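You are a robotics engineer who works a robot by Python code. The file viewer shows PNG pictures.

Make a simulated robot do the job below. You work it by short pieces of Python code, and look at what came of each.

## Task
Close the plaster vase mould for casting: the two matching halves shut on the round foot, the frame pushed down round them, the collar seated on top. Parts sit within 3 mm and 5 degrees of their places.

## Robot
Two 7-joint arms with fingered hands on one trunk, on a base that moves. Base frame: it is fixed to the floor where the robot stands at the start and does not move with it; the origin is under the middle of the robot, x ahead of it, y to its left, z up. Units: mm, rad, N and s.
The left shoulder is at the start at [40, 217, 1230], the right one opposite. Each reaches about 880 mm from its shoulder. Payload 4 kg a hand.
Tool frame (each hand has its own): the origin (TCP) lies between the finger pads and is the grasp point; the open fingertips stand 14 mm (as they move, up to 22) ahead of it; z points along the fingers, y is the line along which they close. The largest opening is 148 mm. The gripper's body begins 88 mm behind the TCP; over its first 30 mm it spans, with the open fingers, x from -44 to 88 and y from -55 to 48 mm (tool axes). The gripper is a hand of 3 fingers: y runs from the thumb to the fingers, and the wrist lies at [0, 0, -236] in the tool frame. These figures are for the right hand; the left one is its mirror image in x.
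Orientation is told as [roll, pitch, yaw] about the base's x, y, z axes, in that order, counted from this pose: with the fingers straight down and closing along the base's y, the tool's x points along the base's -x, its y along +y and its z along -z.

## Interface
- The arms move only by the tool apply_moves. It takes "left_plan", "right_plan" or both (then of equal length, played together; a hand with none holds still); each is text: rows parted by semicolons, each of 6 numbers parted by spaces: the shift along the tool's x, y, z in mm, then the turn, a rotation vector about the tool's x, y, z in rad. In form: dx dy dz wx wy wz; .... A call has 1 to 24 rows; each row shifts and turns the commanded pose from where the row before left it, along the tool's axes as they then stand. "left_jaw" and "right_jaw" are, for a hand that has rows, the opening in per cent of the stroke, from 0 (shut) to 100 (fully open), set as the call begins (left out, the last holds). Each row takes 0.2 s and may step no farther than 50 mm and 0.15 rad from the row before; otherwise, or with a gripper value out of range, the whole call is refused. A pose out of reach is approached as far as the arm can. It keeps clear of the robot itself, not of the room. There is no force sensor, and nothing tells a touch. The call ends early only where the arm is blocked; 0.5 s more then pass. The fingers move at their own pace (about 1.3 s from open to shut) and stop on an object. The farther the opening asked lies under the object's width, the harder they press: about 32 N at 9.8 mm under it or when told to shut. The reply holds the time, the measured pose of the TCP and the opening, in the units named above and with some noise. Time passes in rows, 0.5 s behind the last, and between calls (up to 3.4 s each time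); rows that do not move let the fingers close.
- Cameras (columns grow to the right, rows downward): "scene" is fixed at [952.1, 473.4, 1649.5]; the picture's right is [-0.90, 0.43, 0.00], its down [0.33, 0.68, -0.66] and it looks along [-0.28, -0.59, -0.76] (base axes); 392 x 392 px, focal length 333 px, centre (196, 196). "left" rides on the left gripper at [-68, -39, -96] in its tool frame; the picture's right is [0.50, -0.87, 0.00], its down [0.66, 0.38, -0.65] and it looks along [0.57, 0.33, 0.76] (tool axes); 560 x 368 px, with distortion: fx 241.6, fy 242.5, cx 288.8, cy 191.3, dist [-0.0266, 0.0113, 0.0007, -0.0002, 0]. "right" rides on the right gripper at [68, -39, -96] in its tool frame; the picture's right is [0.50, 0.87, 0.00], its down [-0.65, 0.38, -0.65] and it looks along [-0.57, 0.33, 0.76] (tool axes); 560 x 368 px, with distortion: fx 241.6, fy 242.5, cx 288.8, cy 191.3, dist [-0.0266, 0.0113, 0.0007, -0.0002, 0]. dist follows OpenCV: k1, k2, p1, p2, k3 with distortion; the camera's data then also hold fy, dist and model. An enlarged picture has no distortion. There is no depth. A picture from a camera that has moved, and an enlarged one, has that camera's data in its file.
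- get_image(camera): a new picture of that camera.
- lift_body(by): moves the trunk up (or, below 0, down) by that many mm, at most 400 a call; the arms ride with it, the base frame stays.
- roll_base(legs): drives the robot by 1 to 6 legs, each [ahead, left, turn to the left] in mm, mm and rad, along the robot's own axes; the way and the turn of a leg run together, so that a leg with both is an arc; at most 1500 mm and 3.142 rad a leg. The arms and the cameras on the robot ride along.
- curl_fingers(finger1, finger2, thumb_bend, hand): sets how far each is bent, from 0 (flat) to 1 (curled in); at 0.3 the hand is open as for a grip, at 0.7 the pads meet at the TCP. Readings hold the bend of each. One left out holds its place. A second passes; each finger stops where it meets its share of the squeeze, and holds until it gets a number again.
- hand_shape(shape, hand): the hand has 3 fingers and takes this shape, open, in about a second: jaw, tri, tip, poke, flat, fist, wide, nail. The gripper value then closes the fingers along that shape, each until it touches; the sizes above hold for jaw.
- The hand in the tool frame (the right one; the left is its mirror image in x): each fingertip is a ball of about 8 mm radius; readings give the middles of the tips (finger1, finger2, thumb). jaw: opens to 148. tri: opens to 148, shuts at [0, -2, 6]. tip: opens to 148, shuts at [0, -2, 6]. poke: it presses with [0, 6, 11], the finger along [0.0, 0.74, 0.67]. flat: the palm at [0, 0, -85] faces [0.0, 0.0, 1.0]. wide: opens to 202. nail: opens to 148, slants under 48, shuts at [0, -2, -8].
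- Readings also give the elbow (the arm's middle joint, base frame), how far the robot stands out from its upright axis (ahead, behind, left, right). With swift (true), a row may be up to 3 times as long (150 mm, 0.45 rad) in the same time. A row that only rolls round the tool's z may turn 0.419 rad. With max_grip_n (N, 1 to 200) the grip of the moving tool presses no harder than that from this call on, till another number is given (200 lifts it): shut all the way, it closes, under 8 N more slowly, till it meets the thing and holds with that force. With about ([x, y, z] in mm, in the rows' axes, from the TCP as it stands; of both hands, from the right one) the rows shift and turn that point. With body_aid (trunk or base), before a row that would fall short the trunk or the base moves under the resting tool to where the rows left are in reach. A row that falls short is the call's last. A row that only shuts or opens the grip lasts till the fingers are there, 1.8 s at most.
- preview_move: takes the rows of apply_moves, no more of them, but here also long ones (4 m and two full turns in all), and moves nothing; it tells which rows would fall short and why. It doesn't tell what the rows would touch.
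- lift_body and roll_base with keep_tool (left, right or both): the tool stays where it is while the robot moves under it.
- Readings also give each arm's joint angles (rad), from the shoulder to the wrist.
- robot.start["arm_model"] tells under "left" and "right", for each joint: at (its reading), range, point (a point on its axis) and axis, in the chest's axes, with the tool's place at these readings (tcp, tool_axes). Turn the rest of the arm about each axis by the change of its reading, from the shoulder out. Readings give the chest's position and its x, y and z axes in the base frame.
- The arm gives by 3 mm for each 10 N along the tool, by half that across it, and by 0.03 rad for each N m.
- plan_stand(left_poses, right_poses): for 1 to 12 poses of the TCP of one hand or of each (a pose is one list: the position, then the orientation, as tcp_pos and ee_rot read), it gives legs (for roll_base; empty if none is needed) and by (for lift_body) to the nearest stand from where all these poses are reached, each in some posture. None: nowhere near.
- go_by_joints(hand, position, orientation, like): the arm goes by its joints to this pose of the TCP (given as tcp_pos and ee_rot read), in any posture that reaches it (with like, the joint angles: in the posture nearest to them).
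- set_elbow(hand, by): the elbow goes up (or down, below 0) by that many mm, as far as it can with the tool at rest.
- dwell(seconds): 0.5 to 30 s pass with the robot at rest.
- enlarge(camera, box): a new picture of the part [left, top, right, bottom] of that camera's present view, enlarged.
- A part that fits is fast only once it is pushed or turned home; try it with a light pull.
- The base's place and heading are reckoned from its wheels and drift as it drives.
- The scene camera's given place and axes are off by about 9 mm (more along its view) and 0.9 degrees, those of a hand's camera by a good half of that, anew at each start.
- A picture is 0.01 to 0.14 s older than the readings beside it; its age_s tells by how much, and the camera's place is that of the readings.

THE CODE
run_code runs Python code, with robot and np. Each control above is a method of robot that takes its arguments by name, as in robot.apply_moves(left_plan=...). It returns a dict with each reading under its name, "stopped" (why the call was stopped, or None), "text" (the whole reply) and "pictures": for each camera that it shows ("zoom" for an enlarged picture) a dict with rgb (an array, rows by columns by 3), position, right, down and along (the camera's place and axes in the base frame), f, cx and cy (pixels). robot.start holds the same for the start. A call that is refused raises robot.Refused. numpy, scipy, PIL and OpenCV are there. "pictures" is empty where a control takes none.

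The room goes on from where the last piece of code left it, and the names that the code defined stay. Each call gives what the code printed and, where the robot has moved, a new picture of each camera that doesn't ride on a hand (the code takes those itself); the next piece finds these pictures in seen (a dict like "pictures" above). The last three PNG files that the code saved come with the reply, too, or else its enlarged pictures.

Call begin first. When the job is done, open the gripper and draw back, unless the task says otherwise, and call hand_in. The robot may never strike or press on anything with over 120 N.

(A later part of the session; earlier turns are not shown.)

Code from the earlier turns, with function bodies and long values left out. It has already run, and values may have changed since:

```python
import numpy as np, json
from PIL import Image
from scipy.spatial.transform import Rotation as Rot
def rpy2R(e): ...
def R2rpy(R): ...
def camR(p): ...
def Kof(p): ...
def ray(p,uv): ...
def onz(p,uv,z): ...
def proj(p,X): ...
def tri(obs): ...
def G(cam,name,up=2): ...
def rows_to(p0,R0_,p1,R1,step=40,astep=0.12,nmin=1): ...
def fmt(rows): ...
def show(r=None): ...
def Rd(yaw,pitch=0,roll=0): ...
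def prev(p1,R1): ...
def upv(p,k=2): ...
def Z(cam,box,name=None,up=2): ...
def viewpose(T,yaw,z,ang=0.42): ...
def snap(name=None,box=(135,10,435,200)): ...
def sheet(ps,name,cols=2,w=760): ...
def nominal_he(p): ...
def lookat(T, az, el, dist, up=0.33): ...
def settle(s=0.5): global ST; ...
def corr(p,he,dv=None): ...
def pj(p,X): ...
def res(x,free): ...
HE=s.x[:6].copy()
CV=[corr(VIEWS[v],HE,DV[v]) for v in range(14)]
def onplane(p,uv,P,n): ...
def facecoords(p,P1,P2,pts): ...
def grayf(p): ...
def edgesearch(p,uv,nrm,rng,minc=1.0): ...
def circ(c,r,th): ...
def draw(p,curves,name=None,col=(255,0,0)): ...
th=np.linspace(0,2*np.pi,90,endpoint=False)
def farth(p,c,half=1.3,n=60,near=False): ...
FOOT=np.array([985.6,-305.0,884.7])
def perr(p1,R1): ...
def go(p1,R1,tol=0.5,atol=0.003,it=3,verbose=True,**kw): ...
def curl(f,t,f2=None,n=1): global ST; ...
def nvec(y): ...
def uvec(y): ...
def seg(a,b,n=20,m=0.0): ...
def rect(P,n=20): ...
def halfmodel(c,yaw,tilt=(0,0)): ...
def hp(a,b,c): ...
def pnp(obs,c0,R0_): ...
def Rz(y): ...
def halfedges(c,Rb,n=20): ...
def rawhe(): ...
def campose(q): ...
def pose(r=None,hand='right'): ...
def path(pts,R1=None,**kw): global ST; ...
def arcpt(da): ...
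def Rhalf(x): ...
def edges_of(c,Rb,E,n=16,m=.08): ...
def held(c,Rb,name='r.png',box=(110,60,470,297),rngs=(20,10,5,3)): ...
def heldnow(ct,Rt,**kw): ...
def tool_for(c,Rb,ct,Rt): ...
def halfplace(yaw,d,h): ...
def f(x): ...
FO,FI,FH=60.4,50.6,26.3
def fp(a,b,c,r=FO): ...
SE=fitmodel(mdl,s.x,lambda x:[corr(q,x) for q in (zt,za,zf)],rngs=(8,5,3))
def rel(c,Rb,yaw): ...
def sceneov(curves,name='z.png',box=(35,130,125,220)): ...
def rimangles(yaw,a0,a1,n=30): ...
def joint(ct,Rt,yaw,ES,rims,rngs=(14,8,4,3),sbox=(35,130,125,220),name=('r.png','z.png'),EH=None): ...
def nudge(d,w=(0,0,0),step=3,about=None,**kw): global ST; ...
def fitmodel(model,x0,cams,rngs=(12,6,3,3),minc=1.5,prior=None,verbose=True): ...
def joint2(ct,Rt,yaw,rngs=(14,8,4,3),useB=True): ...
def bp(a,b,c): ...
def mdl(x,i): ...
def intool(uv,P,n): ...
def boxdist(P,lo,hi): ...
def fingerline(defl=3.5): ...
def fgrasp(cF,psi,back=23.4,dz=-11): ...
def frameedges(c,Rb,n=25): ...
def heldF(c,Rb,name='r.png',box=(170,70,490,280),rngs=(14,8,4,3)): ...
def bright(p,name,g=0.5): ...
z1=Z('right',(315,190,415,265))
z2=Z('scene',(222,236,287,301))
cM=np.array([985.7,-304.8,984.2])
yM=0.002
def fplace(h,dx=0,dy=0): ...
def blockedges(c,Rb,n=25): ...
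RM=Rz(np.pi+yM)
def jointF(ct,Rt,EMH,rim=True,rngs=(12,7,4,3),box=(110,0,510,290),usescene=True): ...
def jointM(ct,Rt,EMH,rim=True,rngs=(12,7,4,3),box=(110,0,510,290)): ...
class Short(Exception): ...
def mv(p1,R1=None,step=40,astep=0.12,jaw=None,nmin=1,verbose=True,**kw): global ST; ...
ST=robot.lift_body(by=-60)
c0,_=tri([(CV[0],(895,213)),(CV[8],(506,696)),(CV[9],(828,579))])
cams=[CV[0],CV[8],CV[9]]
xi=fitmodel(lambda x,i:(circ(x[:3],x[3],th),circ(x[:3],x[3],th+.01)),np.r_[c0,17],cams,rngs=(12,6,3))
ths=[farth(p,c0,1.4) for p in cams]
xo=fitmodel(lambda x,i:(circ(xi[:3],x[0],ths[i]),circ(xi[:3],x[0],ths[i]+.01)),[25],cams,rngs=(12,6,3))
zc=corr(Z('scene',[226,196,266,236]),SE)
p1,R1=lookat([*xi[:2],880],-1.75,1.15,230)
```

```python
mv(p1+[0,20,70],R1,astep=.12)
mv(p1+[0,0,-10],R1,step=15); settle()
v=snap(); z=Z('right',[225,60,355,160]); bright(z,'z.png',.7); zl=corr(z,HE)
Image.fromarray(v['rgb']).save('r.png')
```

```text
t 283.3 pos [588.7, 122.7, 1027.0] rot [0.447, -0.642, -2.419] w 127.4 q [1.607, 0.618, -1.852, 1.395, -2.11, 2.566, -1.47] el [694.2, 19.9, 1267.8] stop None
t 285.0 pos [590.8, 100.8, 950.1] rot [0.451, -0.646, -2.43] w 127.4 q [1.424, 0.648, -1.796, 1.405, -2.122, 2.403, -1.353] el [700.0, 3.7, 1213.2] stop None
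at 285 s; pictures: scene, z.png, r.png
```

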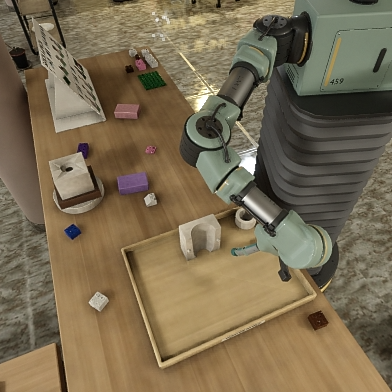

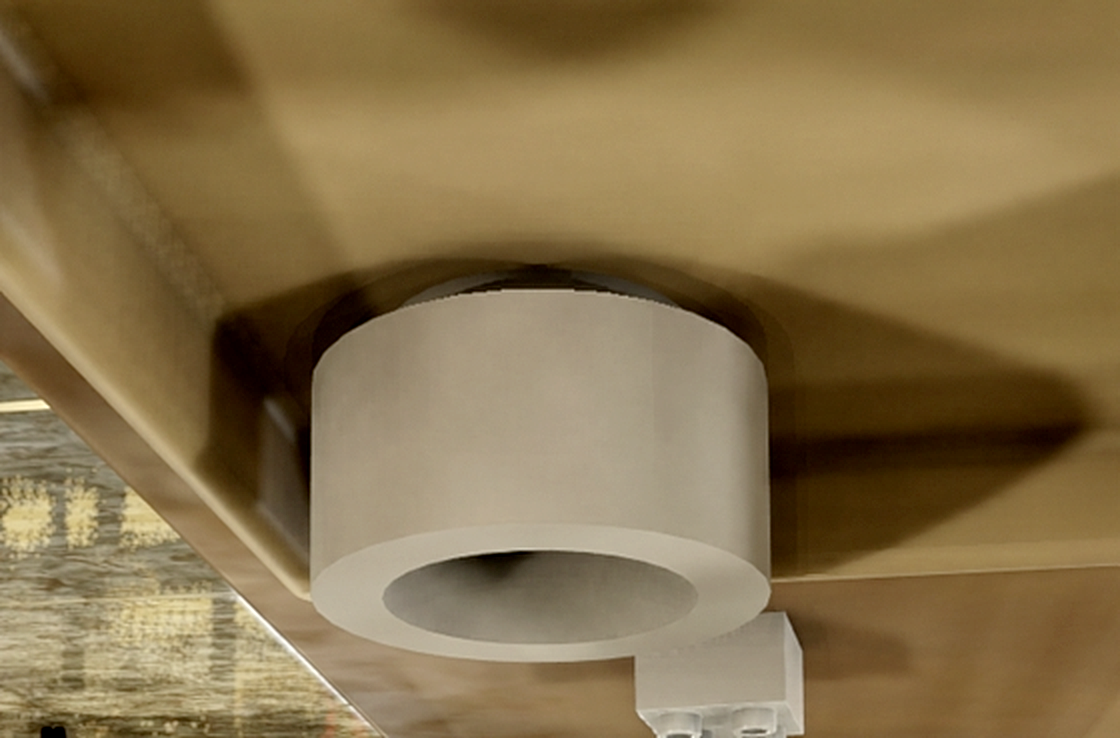

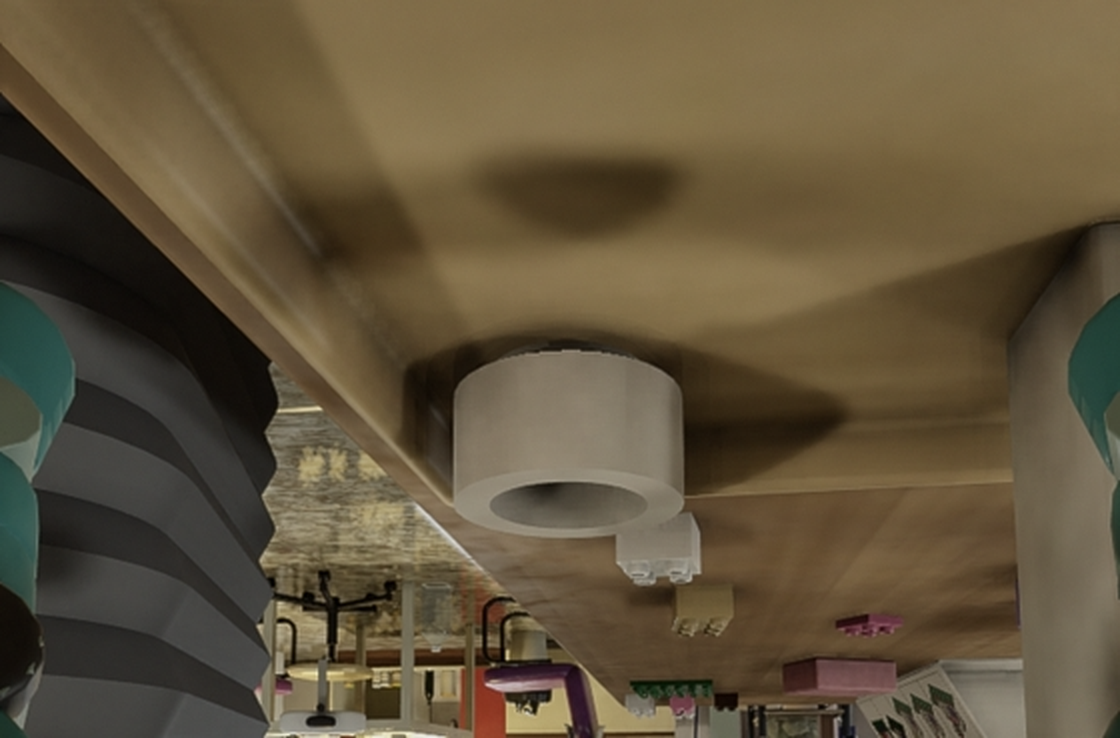

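```python
xt_=fitmodel(lambda x,i:(circ(x[:3],xi[3],th),circ(x[:3],xi[3],th+.01)),xi[:3],[zl],rngs=(25,12,6,3),prior=lambda x:(x[:3]-xi[:3])/.3)
tn=farth(zl,xt_,1.0,near=True); tn2=farth(zl,xt_,.55,near=True)
zb=fitmodel(lambda x,i:(circ([*xt_[:2],x[0]],28.8,tn),circ([*xt_[:2],x[0]],28.8,tn+.01)),[xt_[2]-27.5],[zl],rngs=(20,6,3))
print('body h',xt_[2]-zb[0],'spigot r',[np.linalg.norm(onz(zl,uv,xt_[2]-34)[:2]-xt_[:2]) for uv in[(540,265),(470,276),(610,277)]])
print('rim corner',tri([(CV[0],(1073,57)),(CV[9],(930,607)),(zc,(483,143))]))
print('inner corner',tri([(CV[0],(1056,76)),(zc,(481,176))]))
t,R=pose(); mv(t+[0,20,70],R,step=20)
cC=np.array([575.1,16.0,900.]); YC=3.40
mv(cC+[10,20,110],Rd(YC),astep=.12)
curl(.51,.51,n=2)
mv(cC+[0,0,40],Rd(YC),step=15); settle()
def heldC(c,name='r.png',box=(170,0,450,260),rngs=(20,10,5,3),ang=None):
    q=Z('right',box); p=corr(q,HE); t,R=campose(q); tn=farth(p,c,.7,near=True); tfar=farth(p,c,.5)
    def mdl(x,i):
        f=lambda d:np.vstack([circ(x,xi[3],th+d),circ(x-[0,0,BH],28.8,tn+d)])
        return f(0),f(.01)
    x=fitmodel(mdl,c,[p],rngs=rngs,prior=lambda x:(x-c)/3)
    print('collar in tool',R.T@(x-t)); draw(p,[mdl(x,0)[0],circ(x,28.8,th)],name); return x,R.T@(x-t)
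BH=xt_[2]-zb[0]
c,ct=heldC(cC)
```

```text
fit [575.31   16.898 900.053] n 90 med 0.19
fit [873.235] n 60 med 0.21
body h 26.81717132884455 spigot r [np.float64(20.030598812772), np.float64(19.209573861445996), np.float64(19.057328397529286)]
rim corner (array([531.583, -28.711, 880.816]), [0.3, 0.4, 0.2])
inner corner (array([534.511, -23.787, 880.517]), [0.6, 0.6])
t 286.8 pos [591.1, 122.5, 1017.8] rot [0.449, -0.644, -2.426] w 127.4 q [1.6, 0.616, -1.871, 1.384, -2.075, 2.522, -1.445] el [693.7, 16.0, 1262.3] stop None
t 289.2 pos [587.1, 33.8, 1010.3] rot [-0.002, 0.007, -2.883] w 127.4 q [1.267, 1.187, -1.276, 2.409, -2.335, 2.044, -0.096] el [768.8, -175.1, 1227.2] stop None
bend [0.51, 0.51, 0.51] tips [[38.7, 21.5, 6.0], [-37.4, 21.6, 5.7], [-0.6, -42.7, 6.5]] stop None
t 293.2 pos [574.0, 18.4, 940.1] rot [-0.002, -0.003, -2.881] w 60.2 q [1.068, 1.185, -1.346, 2.431, -2.48, 1.88, 0.014] el [765.8, -187.3, 1193.1] stop None
fit [574.171  16.265 900.992] n 150 med 0.12
collar in tool [-0.748  2.424 40.632]
at 294 s; pictures: scene, r.png
```

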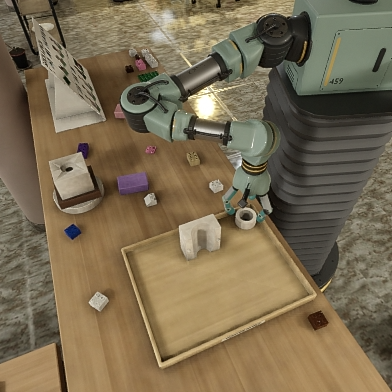

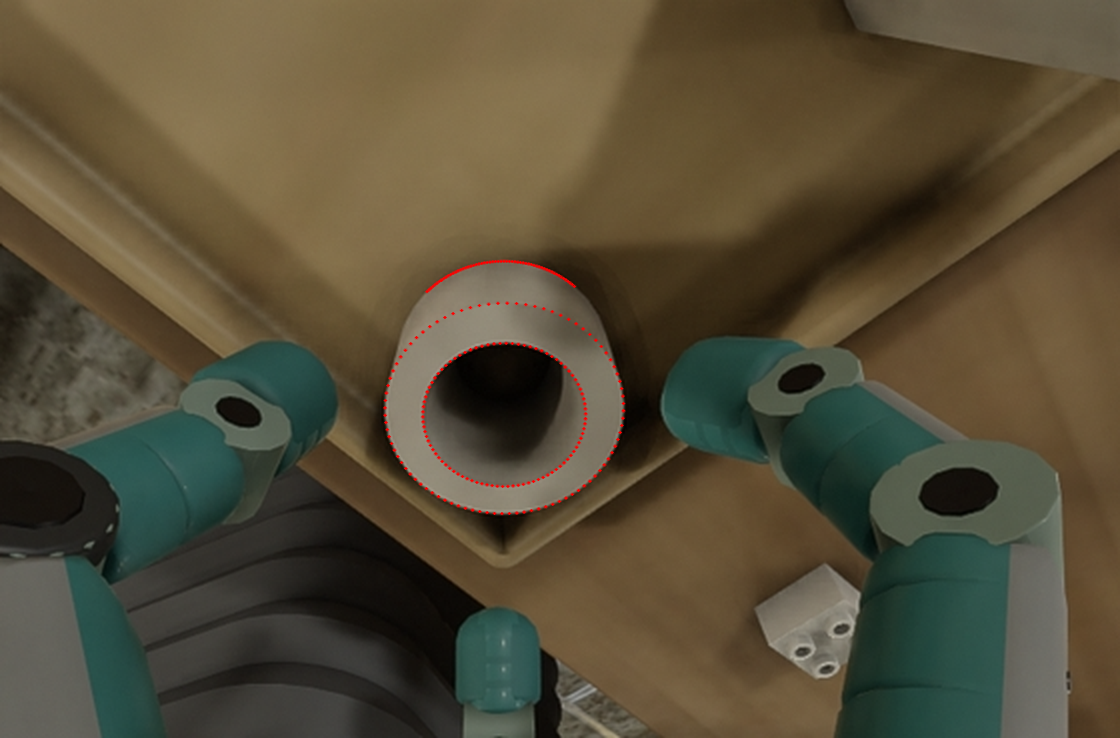

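```python
t,R=pose()
nudge(R@(ct-[0,0,20]),step=5)
c,ct=heldC(c)
t,R=pose()
nudge(R@(ct-[0,0,-4.5]),step=4)
c,ct=heldC(c,box=(170,60,450,290))
```

```text
moved [  0.307  -3.632 -22.231] asked [ -0.194  -2.453 -20.641] rot [-0.002 -0.     0.003]
fit [574.629  15.163 899.216] n 149 med 0.18
collar in tool [-0.016 -0.116 20.186]
moved [ -1.439  -0.441 -23.253] asked [ -0.151   0.168 -24.686] rot [-0.     0.001 -0.002]
fit [573.654  16.013 899.303] n 148 med 0.24
collar in tool [ 0.682 -1.323 -3.152]
at 298 s; pictures: scene, r.png
```

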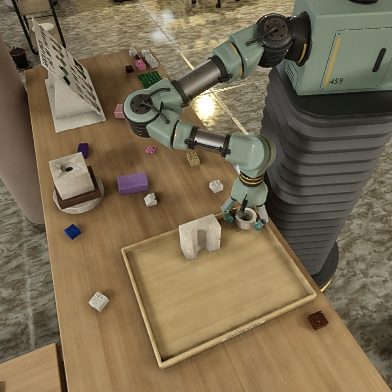

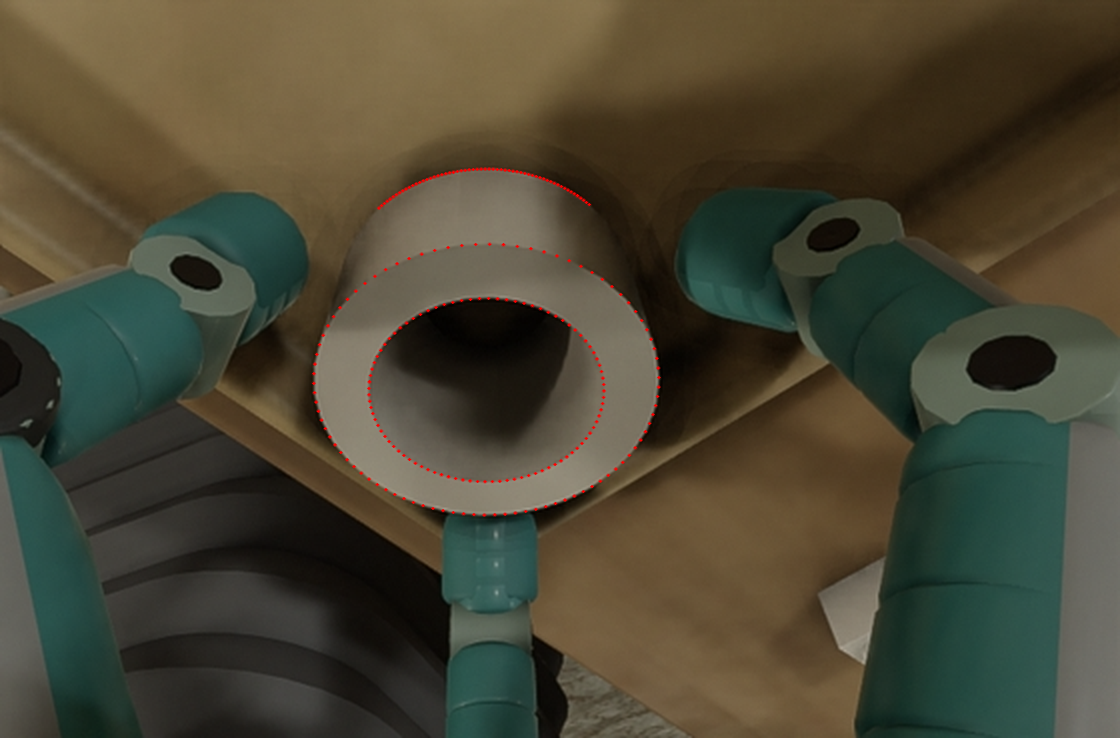

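```python
t,R=pose()
nudge(R@(ct-[0,0,-5]),step=2)
curl(.54,.54); curl(.56,.56); curl(.585,.585)
c,ct=heldC(c,box=(170,60,450,290),name='r0.png')
nudge([0,0,15],step=4); settle(); print(ST['right_fingertips'])
t,R=pose(); c,ct=heldC(t+R@ct,box=(170,60,450,290))
Z('scene',[215,170,285,240],'z.png');
```

```text
moved [ 2.386  2.266 -1.546] asked [ 0.308  1.458 -1.846] rot [ 0.001 -0.001 -0.001]
bend [0.54, 0.54, 0.54] tips [[33.2, 18.2, 5.9], [-32.5, 18.9, 5.4], [-1.1, -36.9, 6.7]] stop None
bend [0.56, 0.56, 0.56] tips [[29.8, 17.1, 5.6], [-30.0, 16.8, 6.4], [-0.2, -35.9, 5.8]] stop None
bend [0.55, 0.55, 0.59] tips [[29.4, 18.8, 7.4], [-29.4, 18.2, 7.6], [-0.1, -30.7, 7.2]] stop None
fit [574.479  14.71  899.424] n 150 med 0.21
collar in tool [ 0.002  2.391 -3.833]
moved [ 0.584 -1.048 13.18 ] asked [ 0.  0. 15.] rot [ 0.    -0.    -0.001]
[[28.3, 19.0, 8.1], [-28.7, 18.7, 7.7], [-0.1, -30.7, 7.2]]
fit [575.467  13.43  912.293] n 150 med 0.31
collar in tool [ 0.244  2.699 -3.525]
at 306 s; pictures: scene, r0.png, r.png, z.png
```

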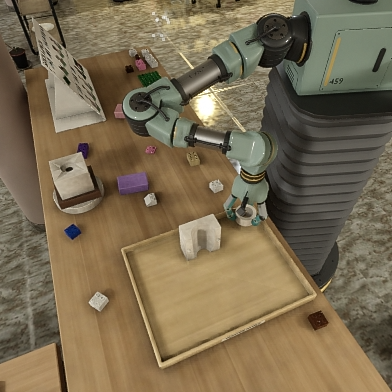

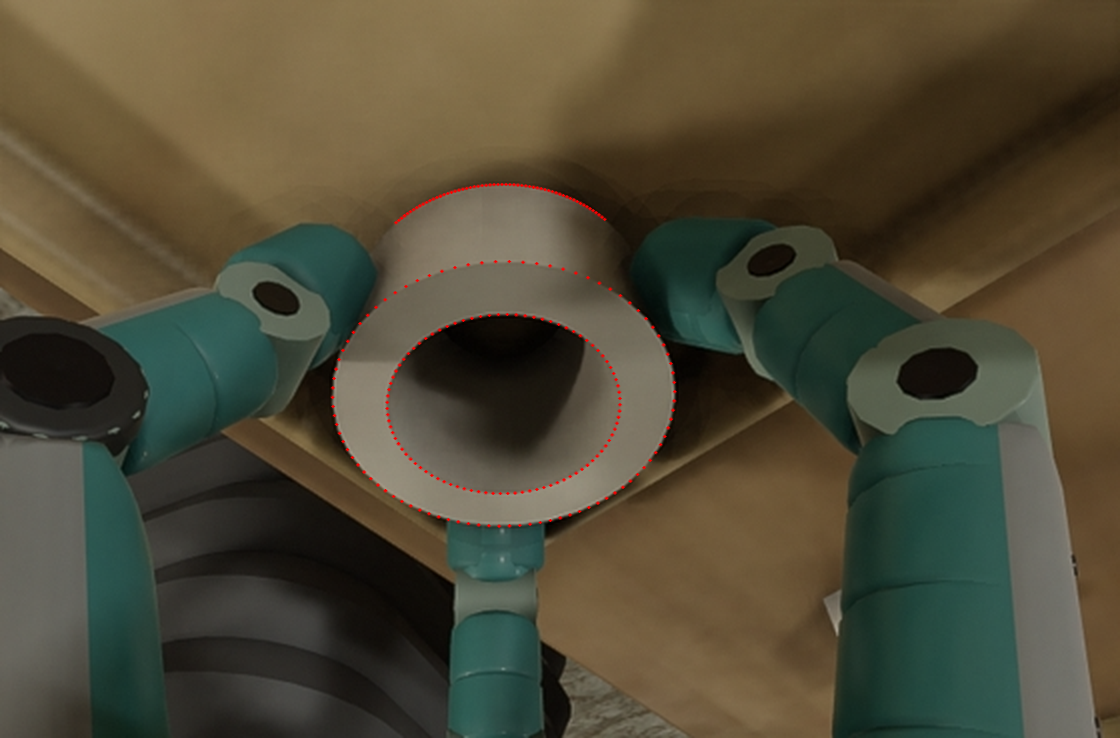

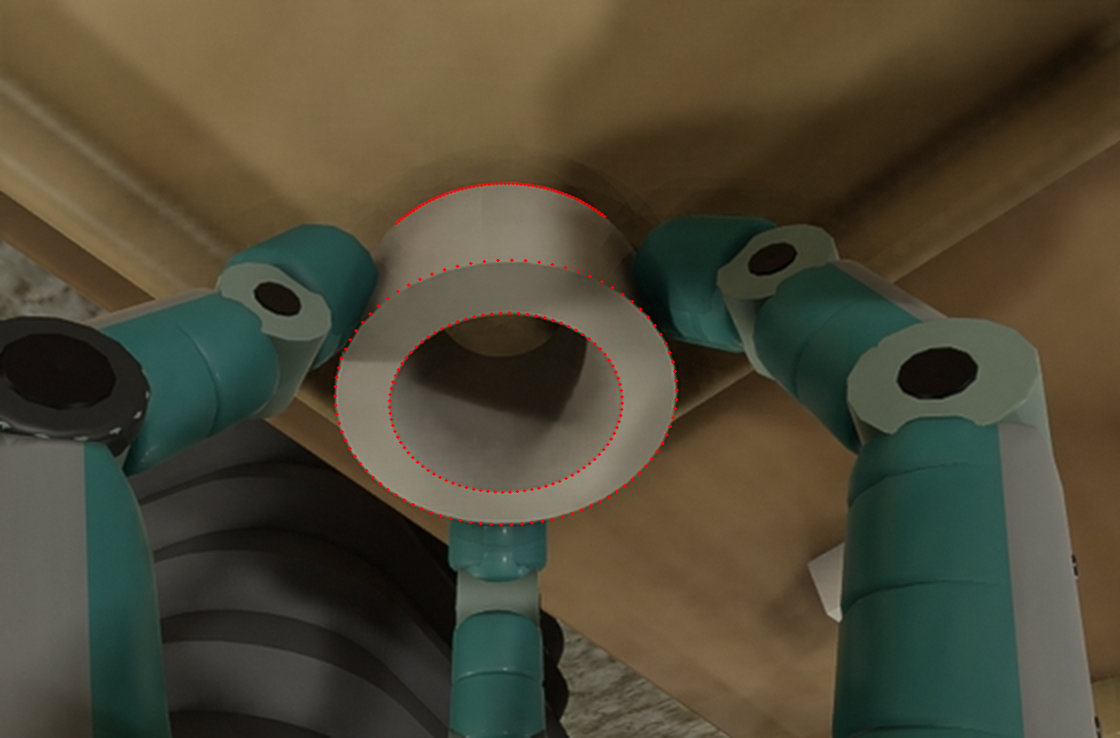

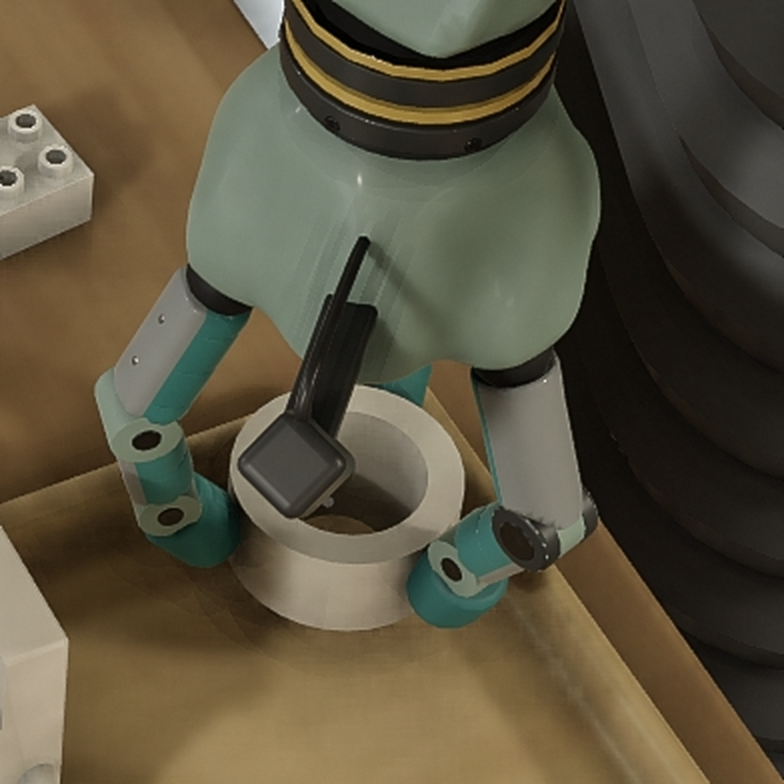

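```python
t,R=pose()
mv([t[0]+15,t[1]+10,1040],Rd(YC),step=18)
RC=Rd(2.09)
pc=cM+[0,0,34+10]-RC@ct
prev(pc+[0,0,30],RC)
mv(pc+[0,0,30],RC,step=24,astep=.08); settle()
mv(pc,RC,step=6); settle()
t,R=pose(); c,ct=heldC(t+R@ct,box=(130,30,470,290))
q=Z('right',(110,20,490,290)); p=corr(q,HE)
draw(p,blockedges(cM,RM)+[circ(cM,22.5,th)],'r.png')
qs=sceneov([circ(c,xi[3],th),circ(c-[0,0,BH],28.8,th),circ(cM,22.5,th)],box=(35,125,105,195))
```

```text
t 307.8 pos [589.5, 28.0, 1040.1] rot [0.006, 0.0, -2.881] w 42.7 q [1.33, 1.201, -1.227, 2.419, -2.271, 2.128, -0.14] el [770.3, -178.9, 1237.1] stop None
every row is in reach
right fingertips at the last pose, as now bent (base frame): [[984.0, -339.0, 1048.0], [955.0, -288.0, 1048.0], [1013.0, -289.0, 1049.0]]
t 313.6 pos [985.8, -305.4, 1054.5] rot [0.002, 0.002, 2.092] w 42.3 q [1.173, 1.873, -1.312, 1.103, -1.991, 1.827, -0.637] el [719.1, -404.8, 1302.1] stop None
t 315.6 pos [990.3, -303.6, 1023.6] rot [-0.004, 0.001, 2.08] w 42.3 q [1.216, 1.852, -1.433, 1.087, -1.915, 1.717, -0.592] el [724.5, -400.2, 1298.6] stop None
fit [ 987.667 -305.359 1028.731] n 143 med 0.26
collar in tool [ 0.42   2.658 -3.51 ]
at 316 s; pictures: scene, r.png, z.png
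```

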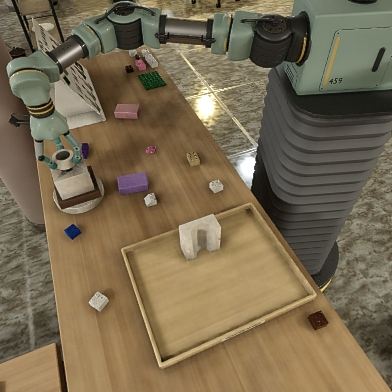

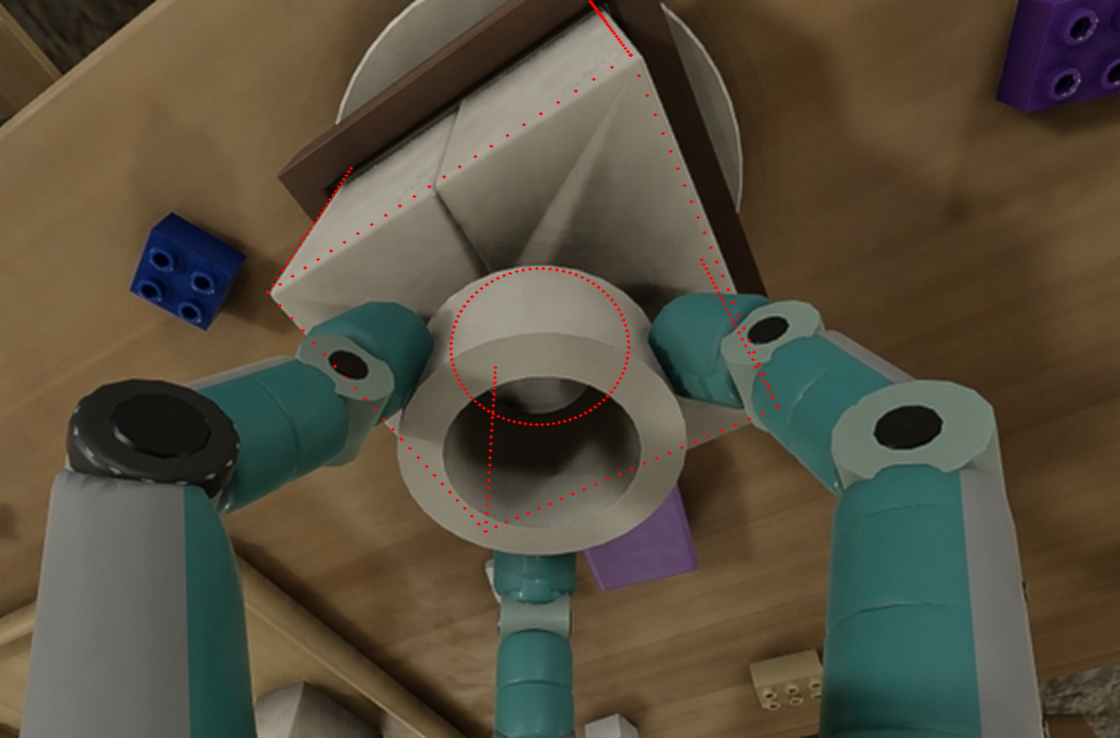

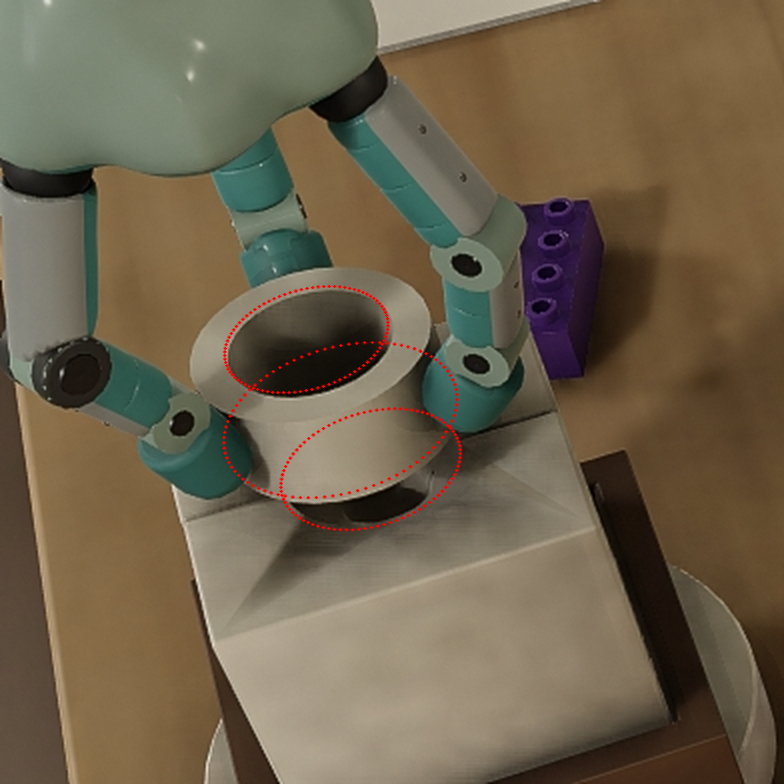

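```python
R_=Rz(yM)
EMC=[(bp(1,-1,0),bp(1,1,0)),(bp(1,-1,0),bp(-.1,-1,0)),(bp(1,1,0),bp(.72,1,0)),(bp(1,1,0),bp(1,1,.6)),(bp(-1,-.9,0),bp(-1,-.55,0))]
def offC(ct):
    q=Z('right',(110,0,490,280)); t,R=campose(q); grayf(q)
    mdl=lambda x,i:edges_of(cM,R_,EMC,24)
    x=fitmodel(mdl,np.zeros(6),lambda x:[corr(q,HE,x)],rngs=(14,8,4,3),prior=lambda x:np.r_[x[:3]/.8,x[3:]/.001],verbose=False)
    c=t+x[:3]+R@ct
    draw(corr(q,HE,x),[mdl(x,0)[0],circ(c,xi[3],th)],'r.png')
    qs=corr(Z('scene',(35,125,105,195)),SE)
    xs=fitmodel(lambda y,i:(circ([*y,c[2]],xi[3],th),circ([*y,c[2]],xi[3],th+.01)),c[:2],[qs],rngs=(10,5,3),verbose=False)
    draw(qs,[circ([*xs,c[2]],xi[3],th),circ(cM,22.5,th)],'z.png')
    d=c-cM-[0,0,34]; print('spigot - mould top',d.round(1),'scene xy',(xs-cM[:2]).round(1),'corr',x[:3]); return d,xs-cM[:2]
d,ds=offC(ct)
nudge([*(-(d[:2]+ds)/2),3-d[2]],step=2)
d,ds=offC(ct)
```

```text
spigot - mould top [1.8 1.  8.1] scene xy [ 1.8 -1.9] corr [-0.155  1.548 -2.461]
moved [-2.639 -1.28  -4.511] asked [-1.791  0.434 -5.07 ] rot [ 0.001  0.002 -0.001]
spigot - mould top [0.1 0.4 3.9] scene xy [ 0.  -2.4] corr [ 0.725  2.212 -2.154]
at 318 s; pictures: scene, r.png, z.png
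```

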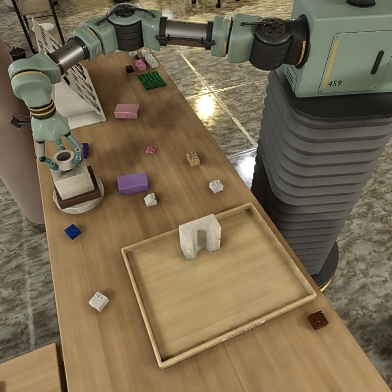

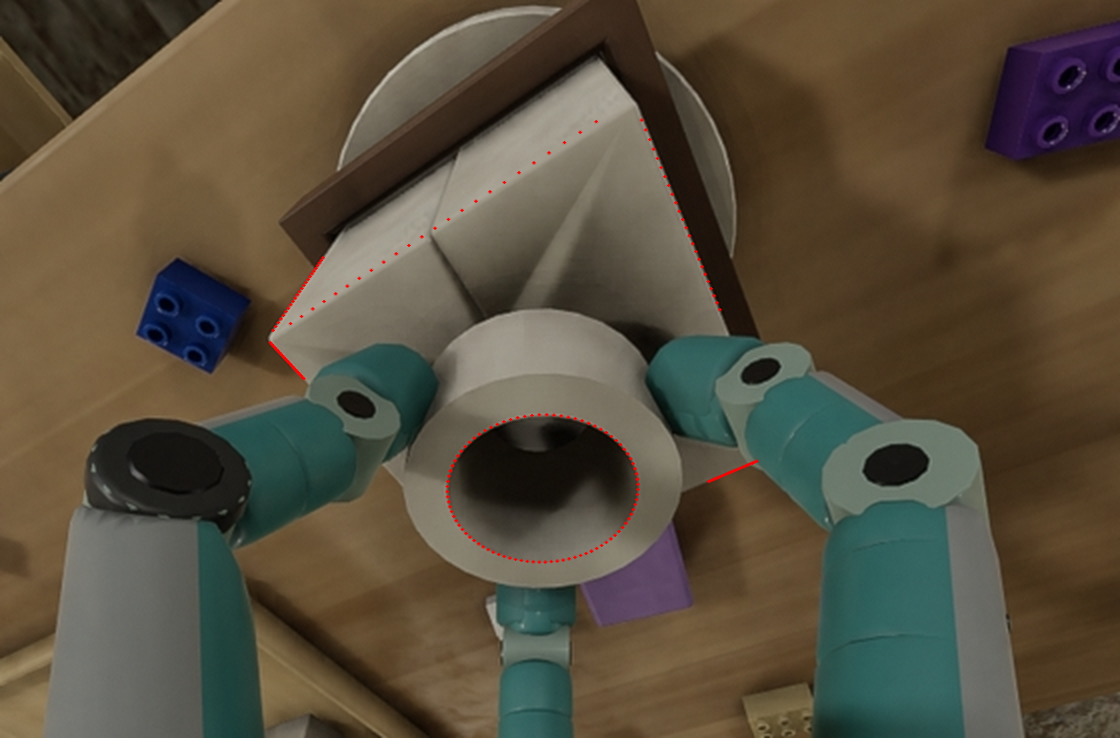

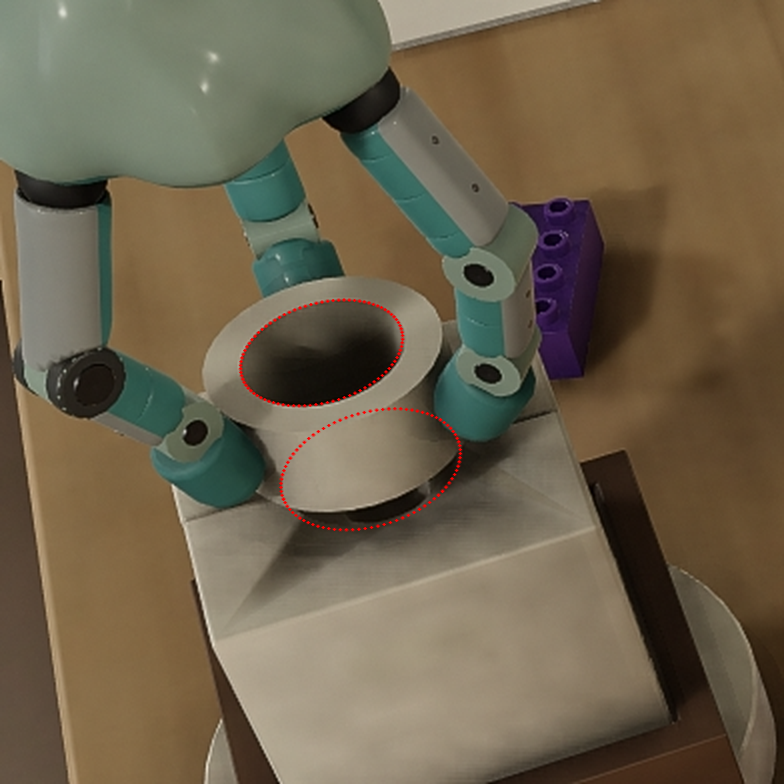

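```python
nudge([-.3,.6,-8],step=1.3)
t,R=pose(); c,ct=heldC(t+R@ct,box=(130,30,470,290))
d,ds=offC(ct); print(ST['right_fingertips'])
```

```text
moved [-0.259  2.162 -8.703] asked [-0.3  0.6 -8. ] rot [ 0.    -0.    -0.001]
fit [ 984.582 -304.608 1015.528] n 143 med 0.24
collar in tool [ 0.439  2.887 -3.52 ]
spigot - mould top [-0.5  1.  -4.3] scene xy [-0.5 -1.7] corr [ 0.573  0.84  -1.677]
[[30.3, 20.0, 8.2], [-28.7, 18.7, 7.7], [0.8, -29.7, 6.5]]
at 320 s; pictures: scene, r.png, z.png
```

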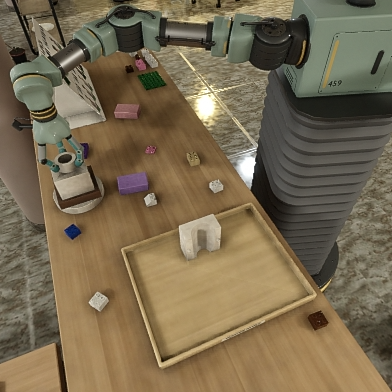

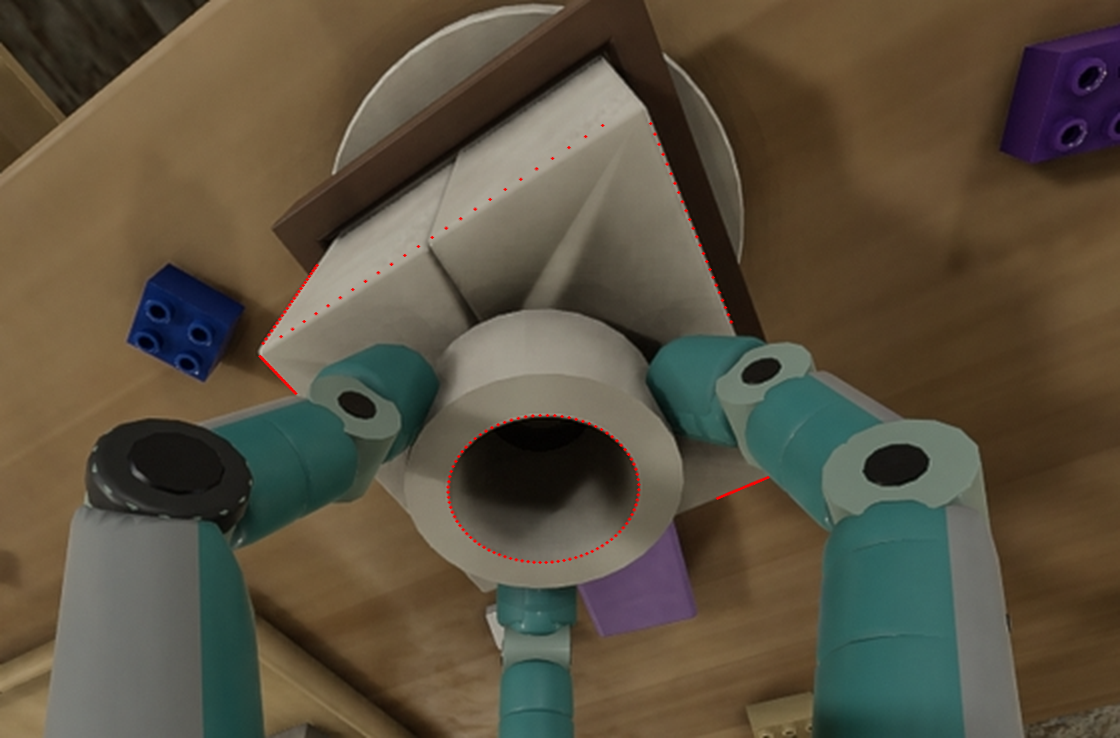

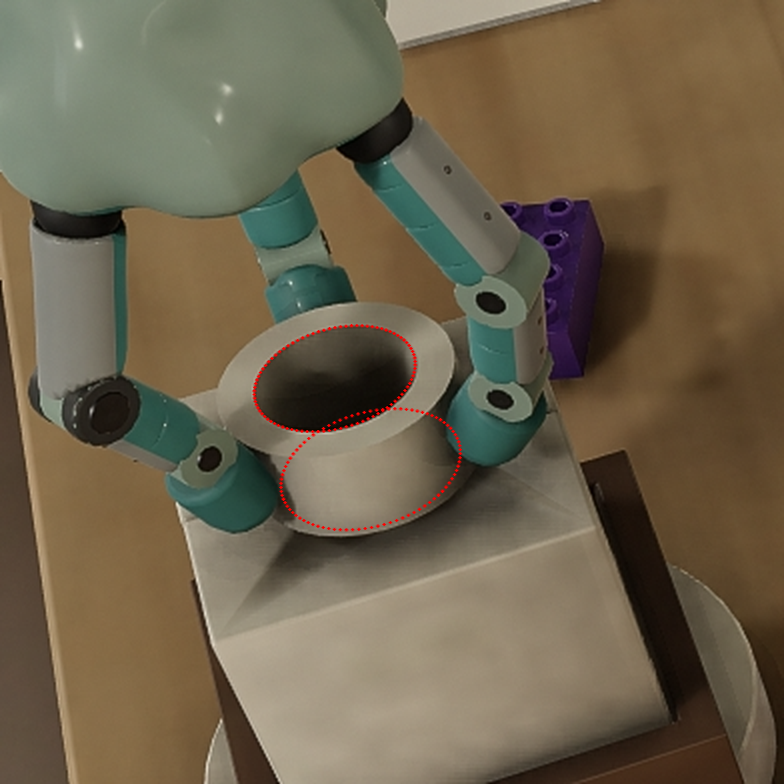

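```python
nudge([.3,0,-5.5],step=1.1)
t,R=pose(); c,ct=heldC(t+R@ct,box=(130,30,470,290))
d,ds=offC(ct); print(ST['right_fingertips'])
```

```text
moved [ 1.402 -0.51  -3.062] asked [ 0.3  0.  -5.5] rot [-0.002  0.     0.002]
fit [ 986.15  -305.092 1012.759] n 146 med 0.18
collar in tool [ 0.499  2.735 -3.807]
spigot - mould top [-0.2  1.1 -7.2] scene xy [-0.2 -1.4] corr [-0.675  1.442 -1.791]
[[30.3, 20.0, 8.2], [-28.7, 18.7, 7.7], [0.8, -29.7, 6.5]]
at 322 s; pictures: scene, r.png, z.png
```

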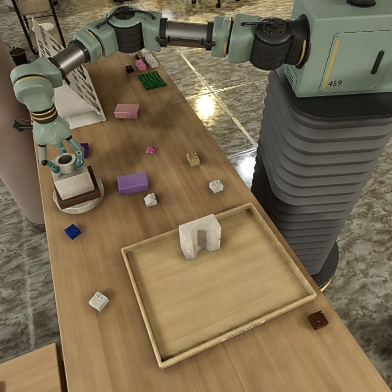

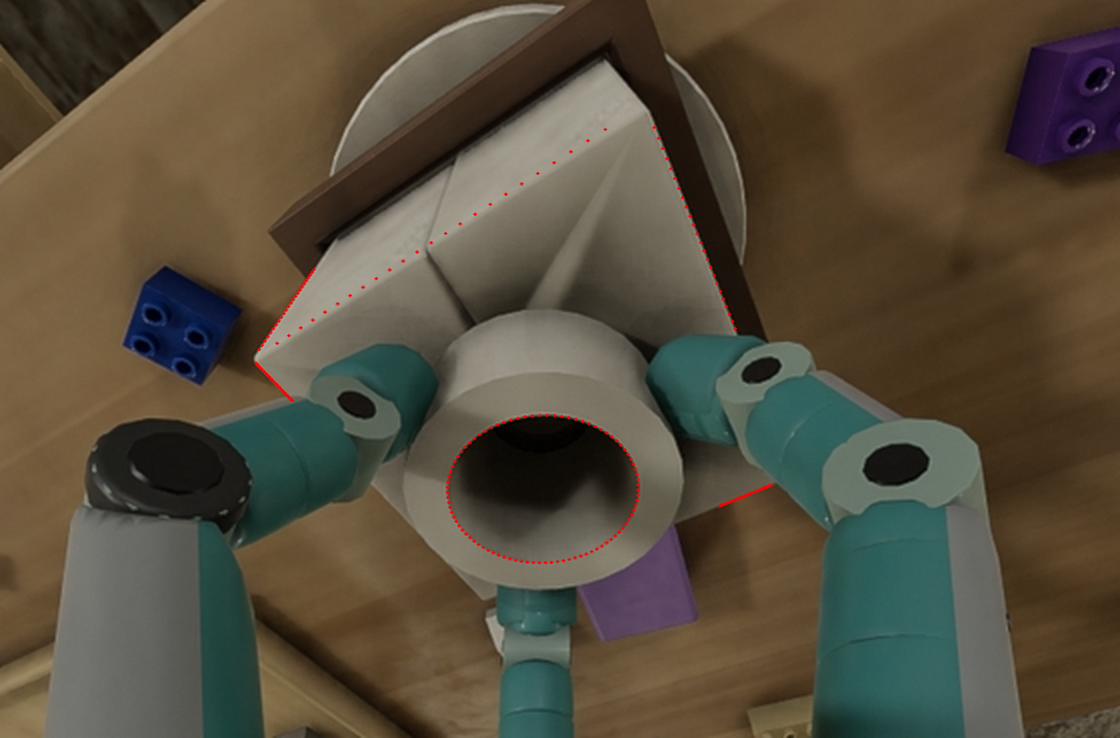

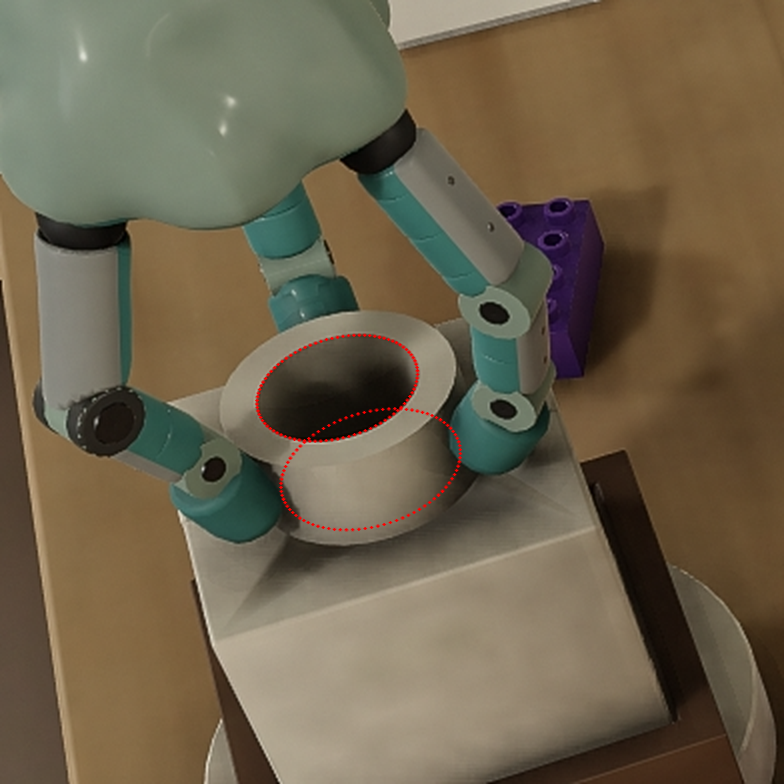

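```python
nudge([0,0,-1.2],step=1.2)
curl(.55,.55); curl(.45,.45)
t,R=pose(); mv(t+[0,0,70],R,step=10); settle()
curl(.3,.3,n=2)
mv([900,-290,1100],Rd(0.9),astep=.12)
p1,R1=lookat(FOOT+[0,0,65],0.0,1.25,290); print(p1,R2rpy(R1))
mv([850,-300,1090],Rd(-0.1),astep=.12); settle()
prev(p1,R1)
qs=sceneov([],box=(35,125,125,215))
```

```text
moved [-0.114  0.062 -0.334] asked [ 0.   0.  -1.2] rot [ 0.    -0.001 -0.   ]
bend [0.55, 0.55, 0.56] tips [[31.1, 17.9, 5.1], [-31.1, 18.0, 5.0], [0.1, -37.1, 6.5]] stop None
bend [0.45, 0.45, 0.45] tips [[47.0, 27.7, 6.7], [-47.1, 26.2, 6.2], [-0.4, -53.9, 5.4]] stop None
t 328.4 pos [985.9, -303.2, 1075.8] rot [-0.002, -0.002, 2.082] w 79.2 q [1.056, 1.883, -1.166, 1.082, -2.0, 1.894, -0.674] el [716.3, -401.1, 1310.6] stop None
bend [0.3, 0.3, 0.31] tips [[71.6, 40.7, 5.2], [-71.1, 41.1, 5.9], [0.1, -81.8, 6.2]] stop None
t 333.9 pos [902.0, -289.7, 1098.2] rot [-0.002, 0.002, 0.897] w 127.5 q [1.33, 2.056, -1.253, 1.571, -2.155, 2.061, 0.733] el [677.6, -459.7, 1304.7] stop None
[ 834.312 -305.144 1038.817] [ 0.532 -0.722 -0.727]
t 336.2 pos [849.9, -300.1, 1090.9] rot [0.003, 0.0, -0.1] w 127.5 q [1.583, 2.159, -1.368, 1.803, -2.314, 2.218, 1.747] el [646.8, -490.2, 1270.4] stop None
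every row is in reach
right fingertips at the last pose, as now bent (base frame): [[812.0, -233.0, 1004.0], [892.0, -305.0, 1098.0], [812.0, -375.0, 1004.0]]
at 337 s; pictures: scene, z.png
```

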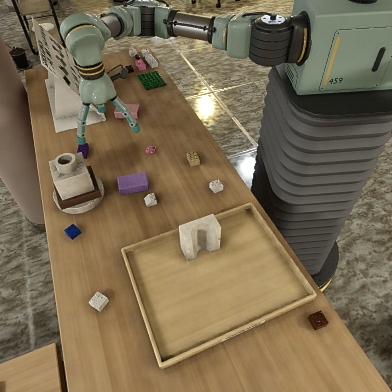

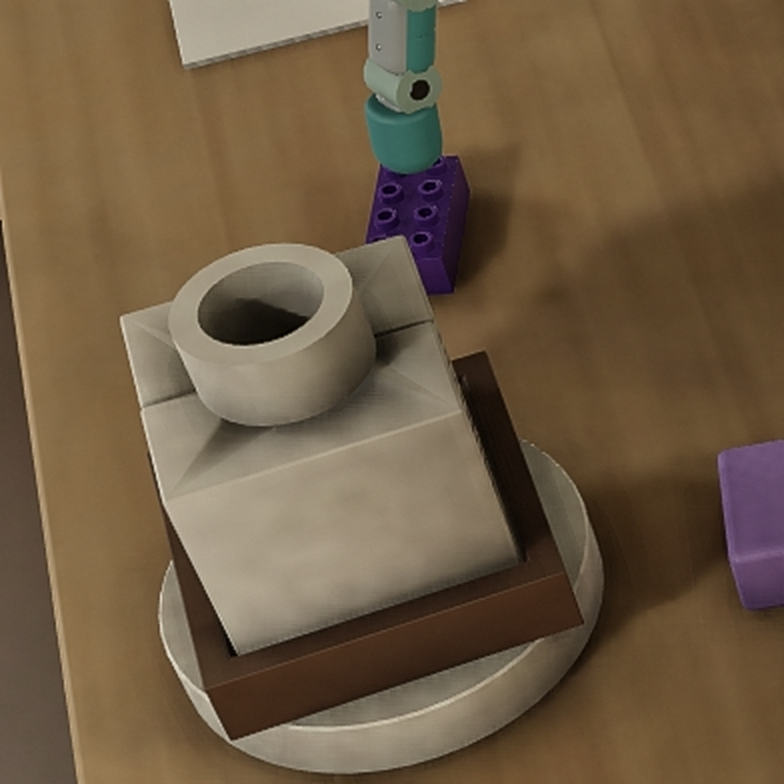

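```python
mv(p1+[-20,0,25],R1,astep=.1); mv(p1+[0,0,0],R1,step=15); settle()
v=snap(None,box=(150,20,430,204))
def flip(p,name,g=.75):
    a=(255*(p['rgb']/255.)**g).astype(np.uint8); Image.fromarray(a[::-1,::-1]).save(name)
flip(v,'r.png')
z1=Z('right',(235,115,335,195)); flip(z1,'z1.png')
z2=Z('right',(225,40,345,130)); flip(z2,'z2.png')
```

```text
t 339.1 pos [818.9, -303.5, 1068.1] rot [0.405, -0.637, -0.592] w 127.5 q [1.854, 2.559, -1.67, 2.512, -2.871, 1.754, 2.618] el [523.3, -548.5, 1182.1] stop None
time_s: 339.1
left_tcp_pos: [254.4, 338.1, 1168.9]
left_ee_rot: [0.004, 0.001, 1.218]
left_grip_width: 147.5
left_shape: jaw
left_bend: [0.3, 0.3, 0.3]
left_fingertips: [[-71.2, 41.3, 5.9], [70.8, 41.4, 6.2], [-0.4, -82.5, 6.4]]
left_joint angles: [1.854, 0.487, -1.553, 1.627, -2.032, 2.107, -1.131]
left_elbow: [-22.3, 290.5, 1363.2]
right_tcp_pos: [818.9, -303.5, 1068.1]
right_ee_rot: [0.405, -0.
Traceback (most recent call last):
  File "code82", line 2, in <module>
    mv(p1+[-20,0,25],R1,astep=.1); mv(p1+[0,0,0],R1,step=15); settle()
    ~~^^^^^^^^^^^^^^^^^^^^^^^^^^^
  File "code70", line 14, in mv
    if np.linalg.norm(e)>9 or w>.05: print(ST['text'][:400]); raise Short('fell short %s %s'%(e,w))
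                                                              ^^^^^^^^^^^^^^^^^^^^^^^^^^^^^^^^^^^^^
Short: fell short [4.588 1.644 4.283] 0.14136975579115768
at 339 s; pictures: scene
```

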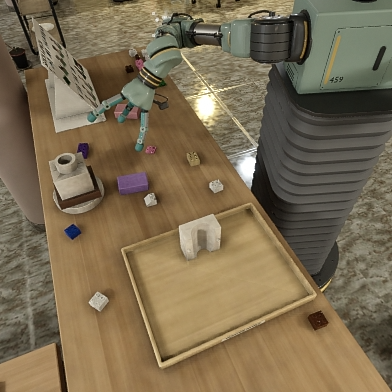

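```python
settle()
def flip(p,name,g=.75):
    a=(255*(p['rgb']/255.)**g).astype(np.uint8); Image.fromarray(a[::-1,::-1]).save(name)
def zoomon(P,w,h=None):
    g=upv(robot.get_image(camera='right')['pictures']['right'],1); u=pj(corr(g,HE),P)[0]; h=h or w*368/560
    return Z('right',(u[0]-w/2,u[1]-h/2,u[0]+w/2,u[1]+h/2))
v=zoomon(FOOT+[-30,0,55],240); flip(v,'r.png')
z1=zoomon(cM+[-30,0,0],100); flip(z1,'z1.png')
z2=zoomon(FOOT+[-55,0,20],120); flip(z2,'z2.png')
```

```text
at 340 s; pictures: scene, r.png, z1.png, z2.png
```

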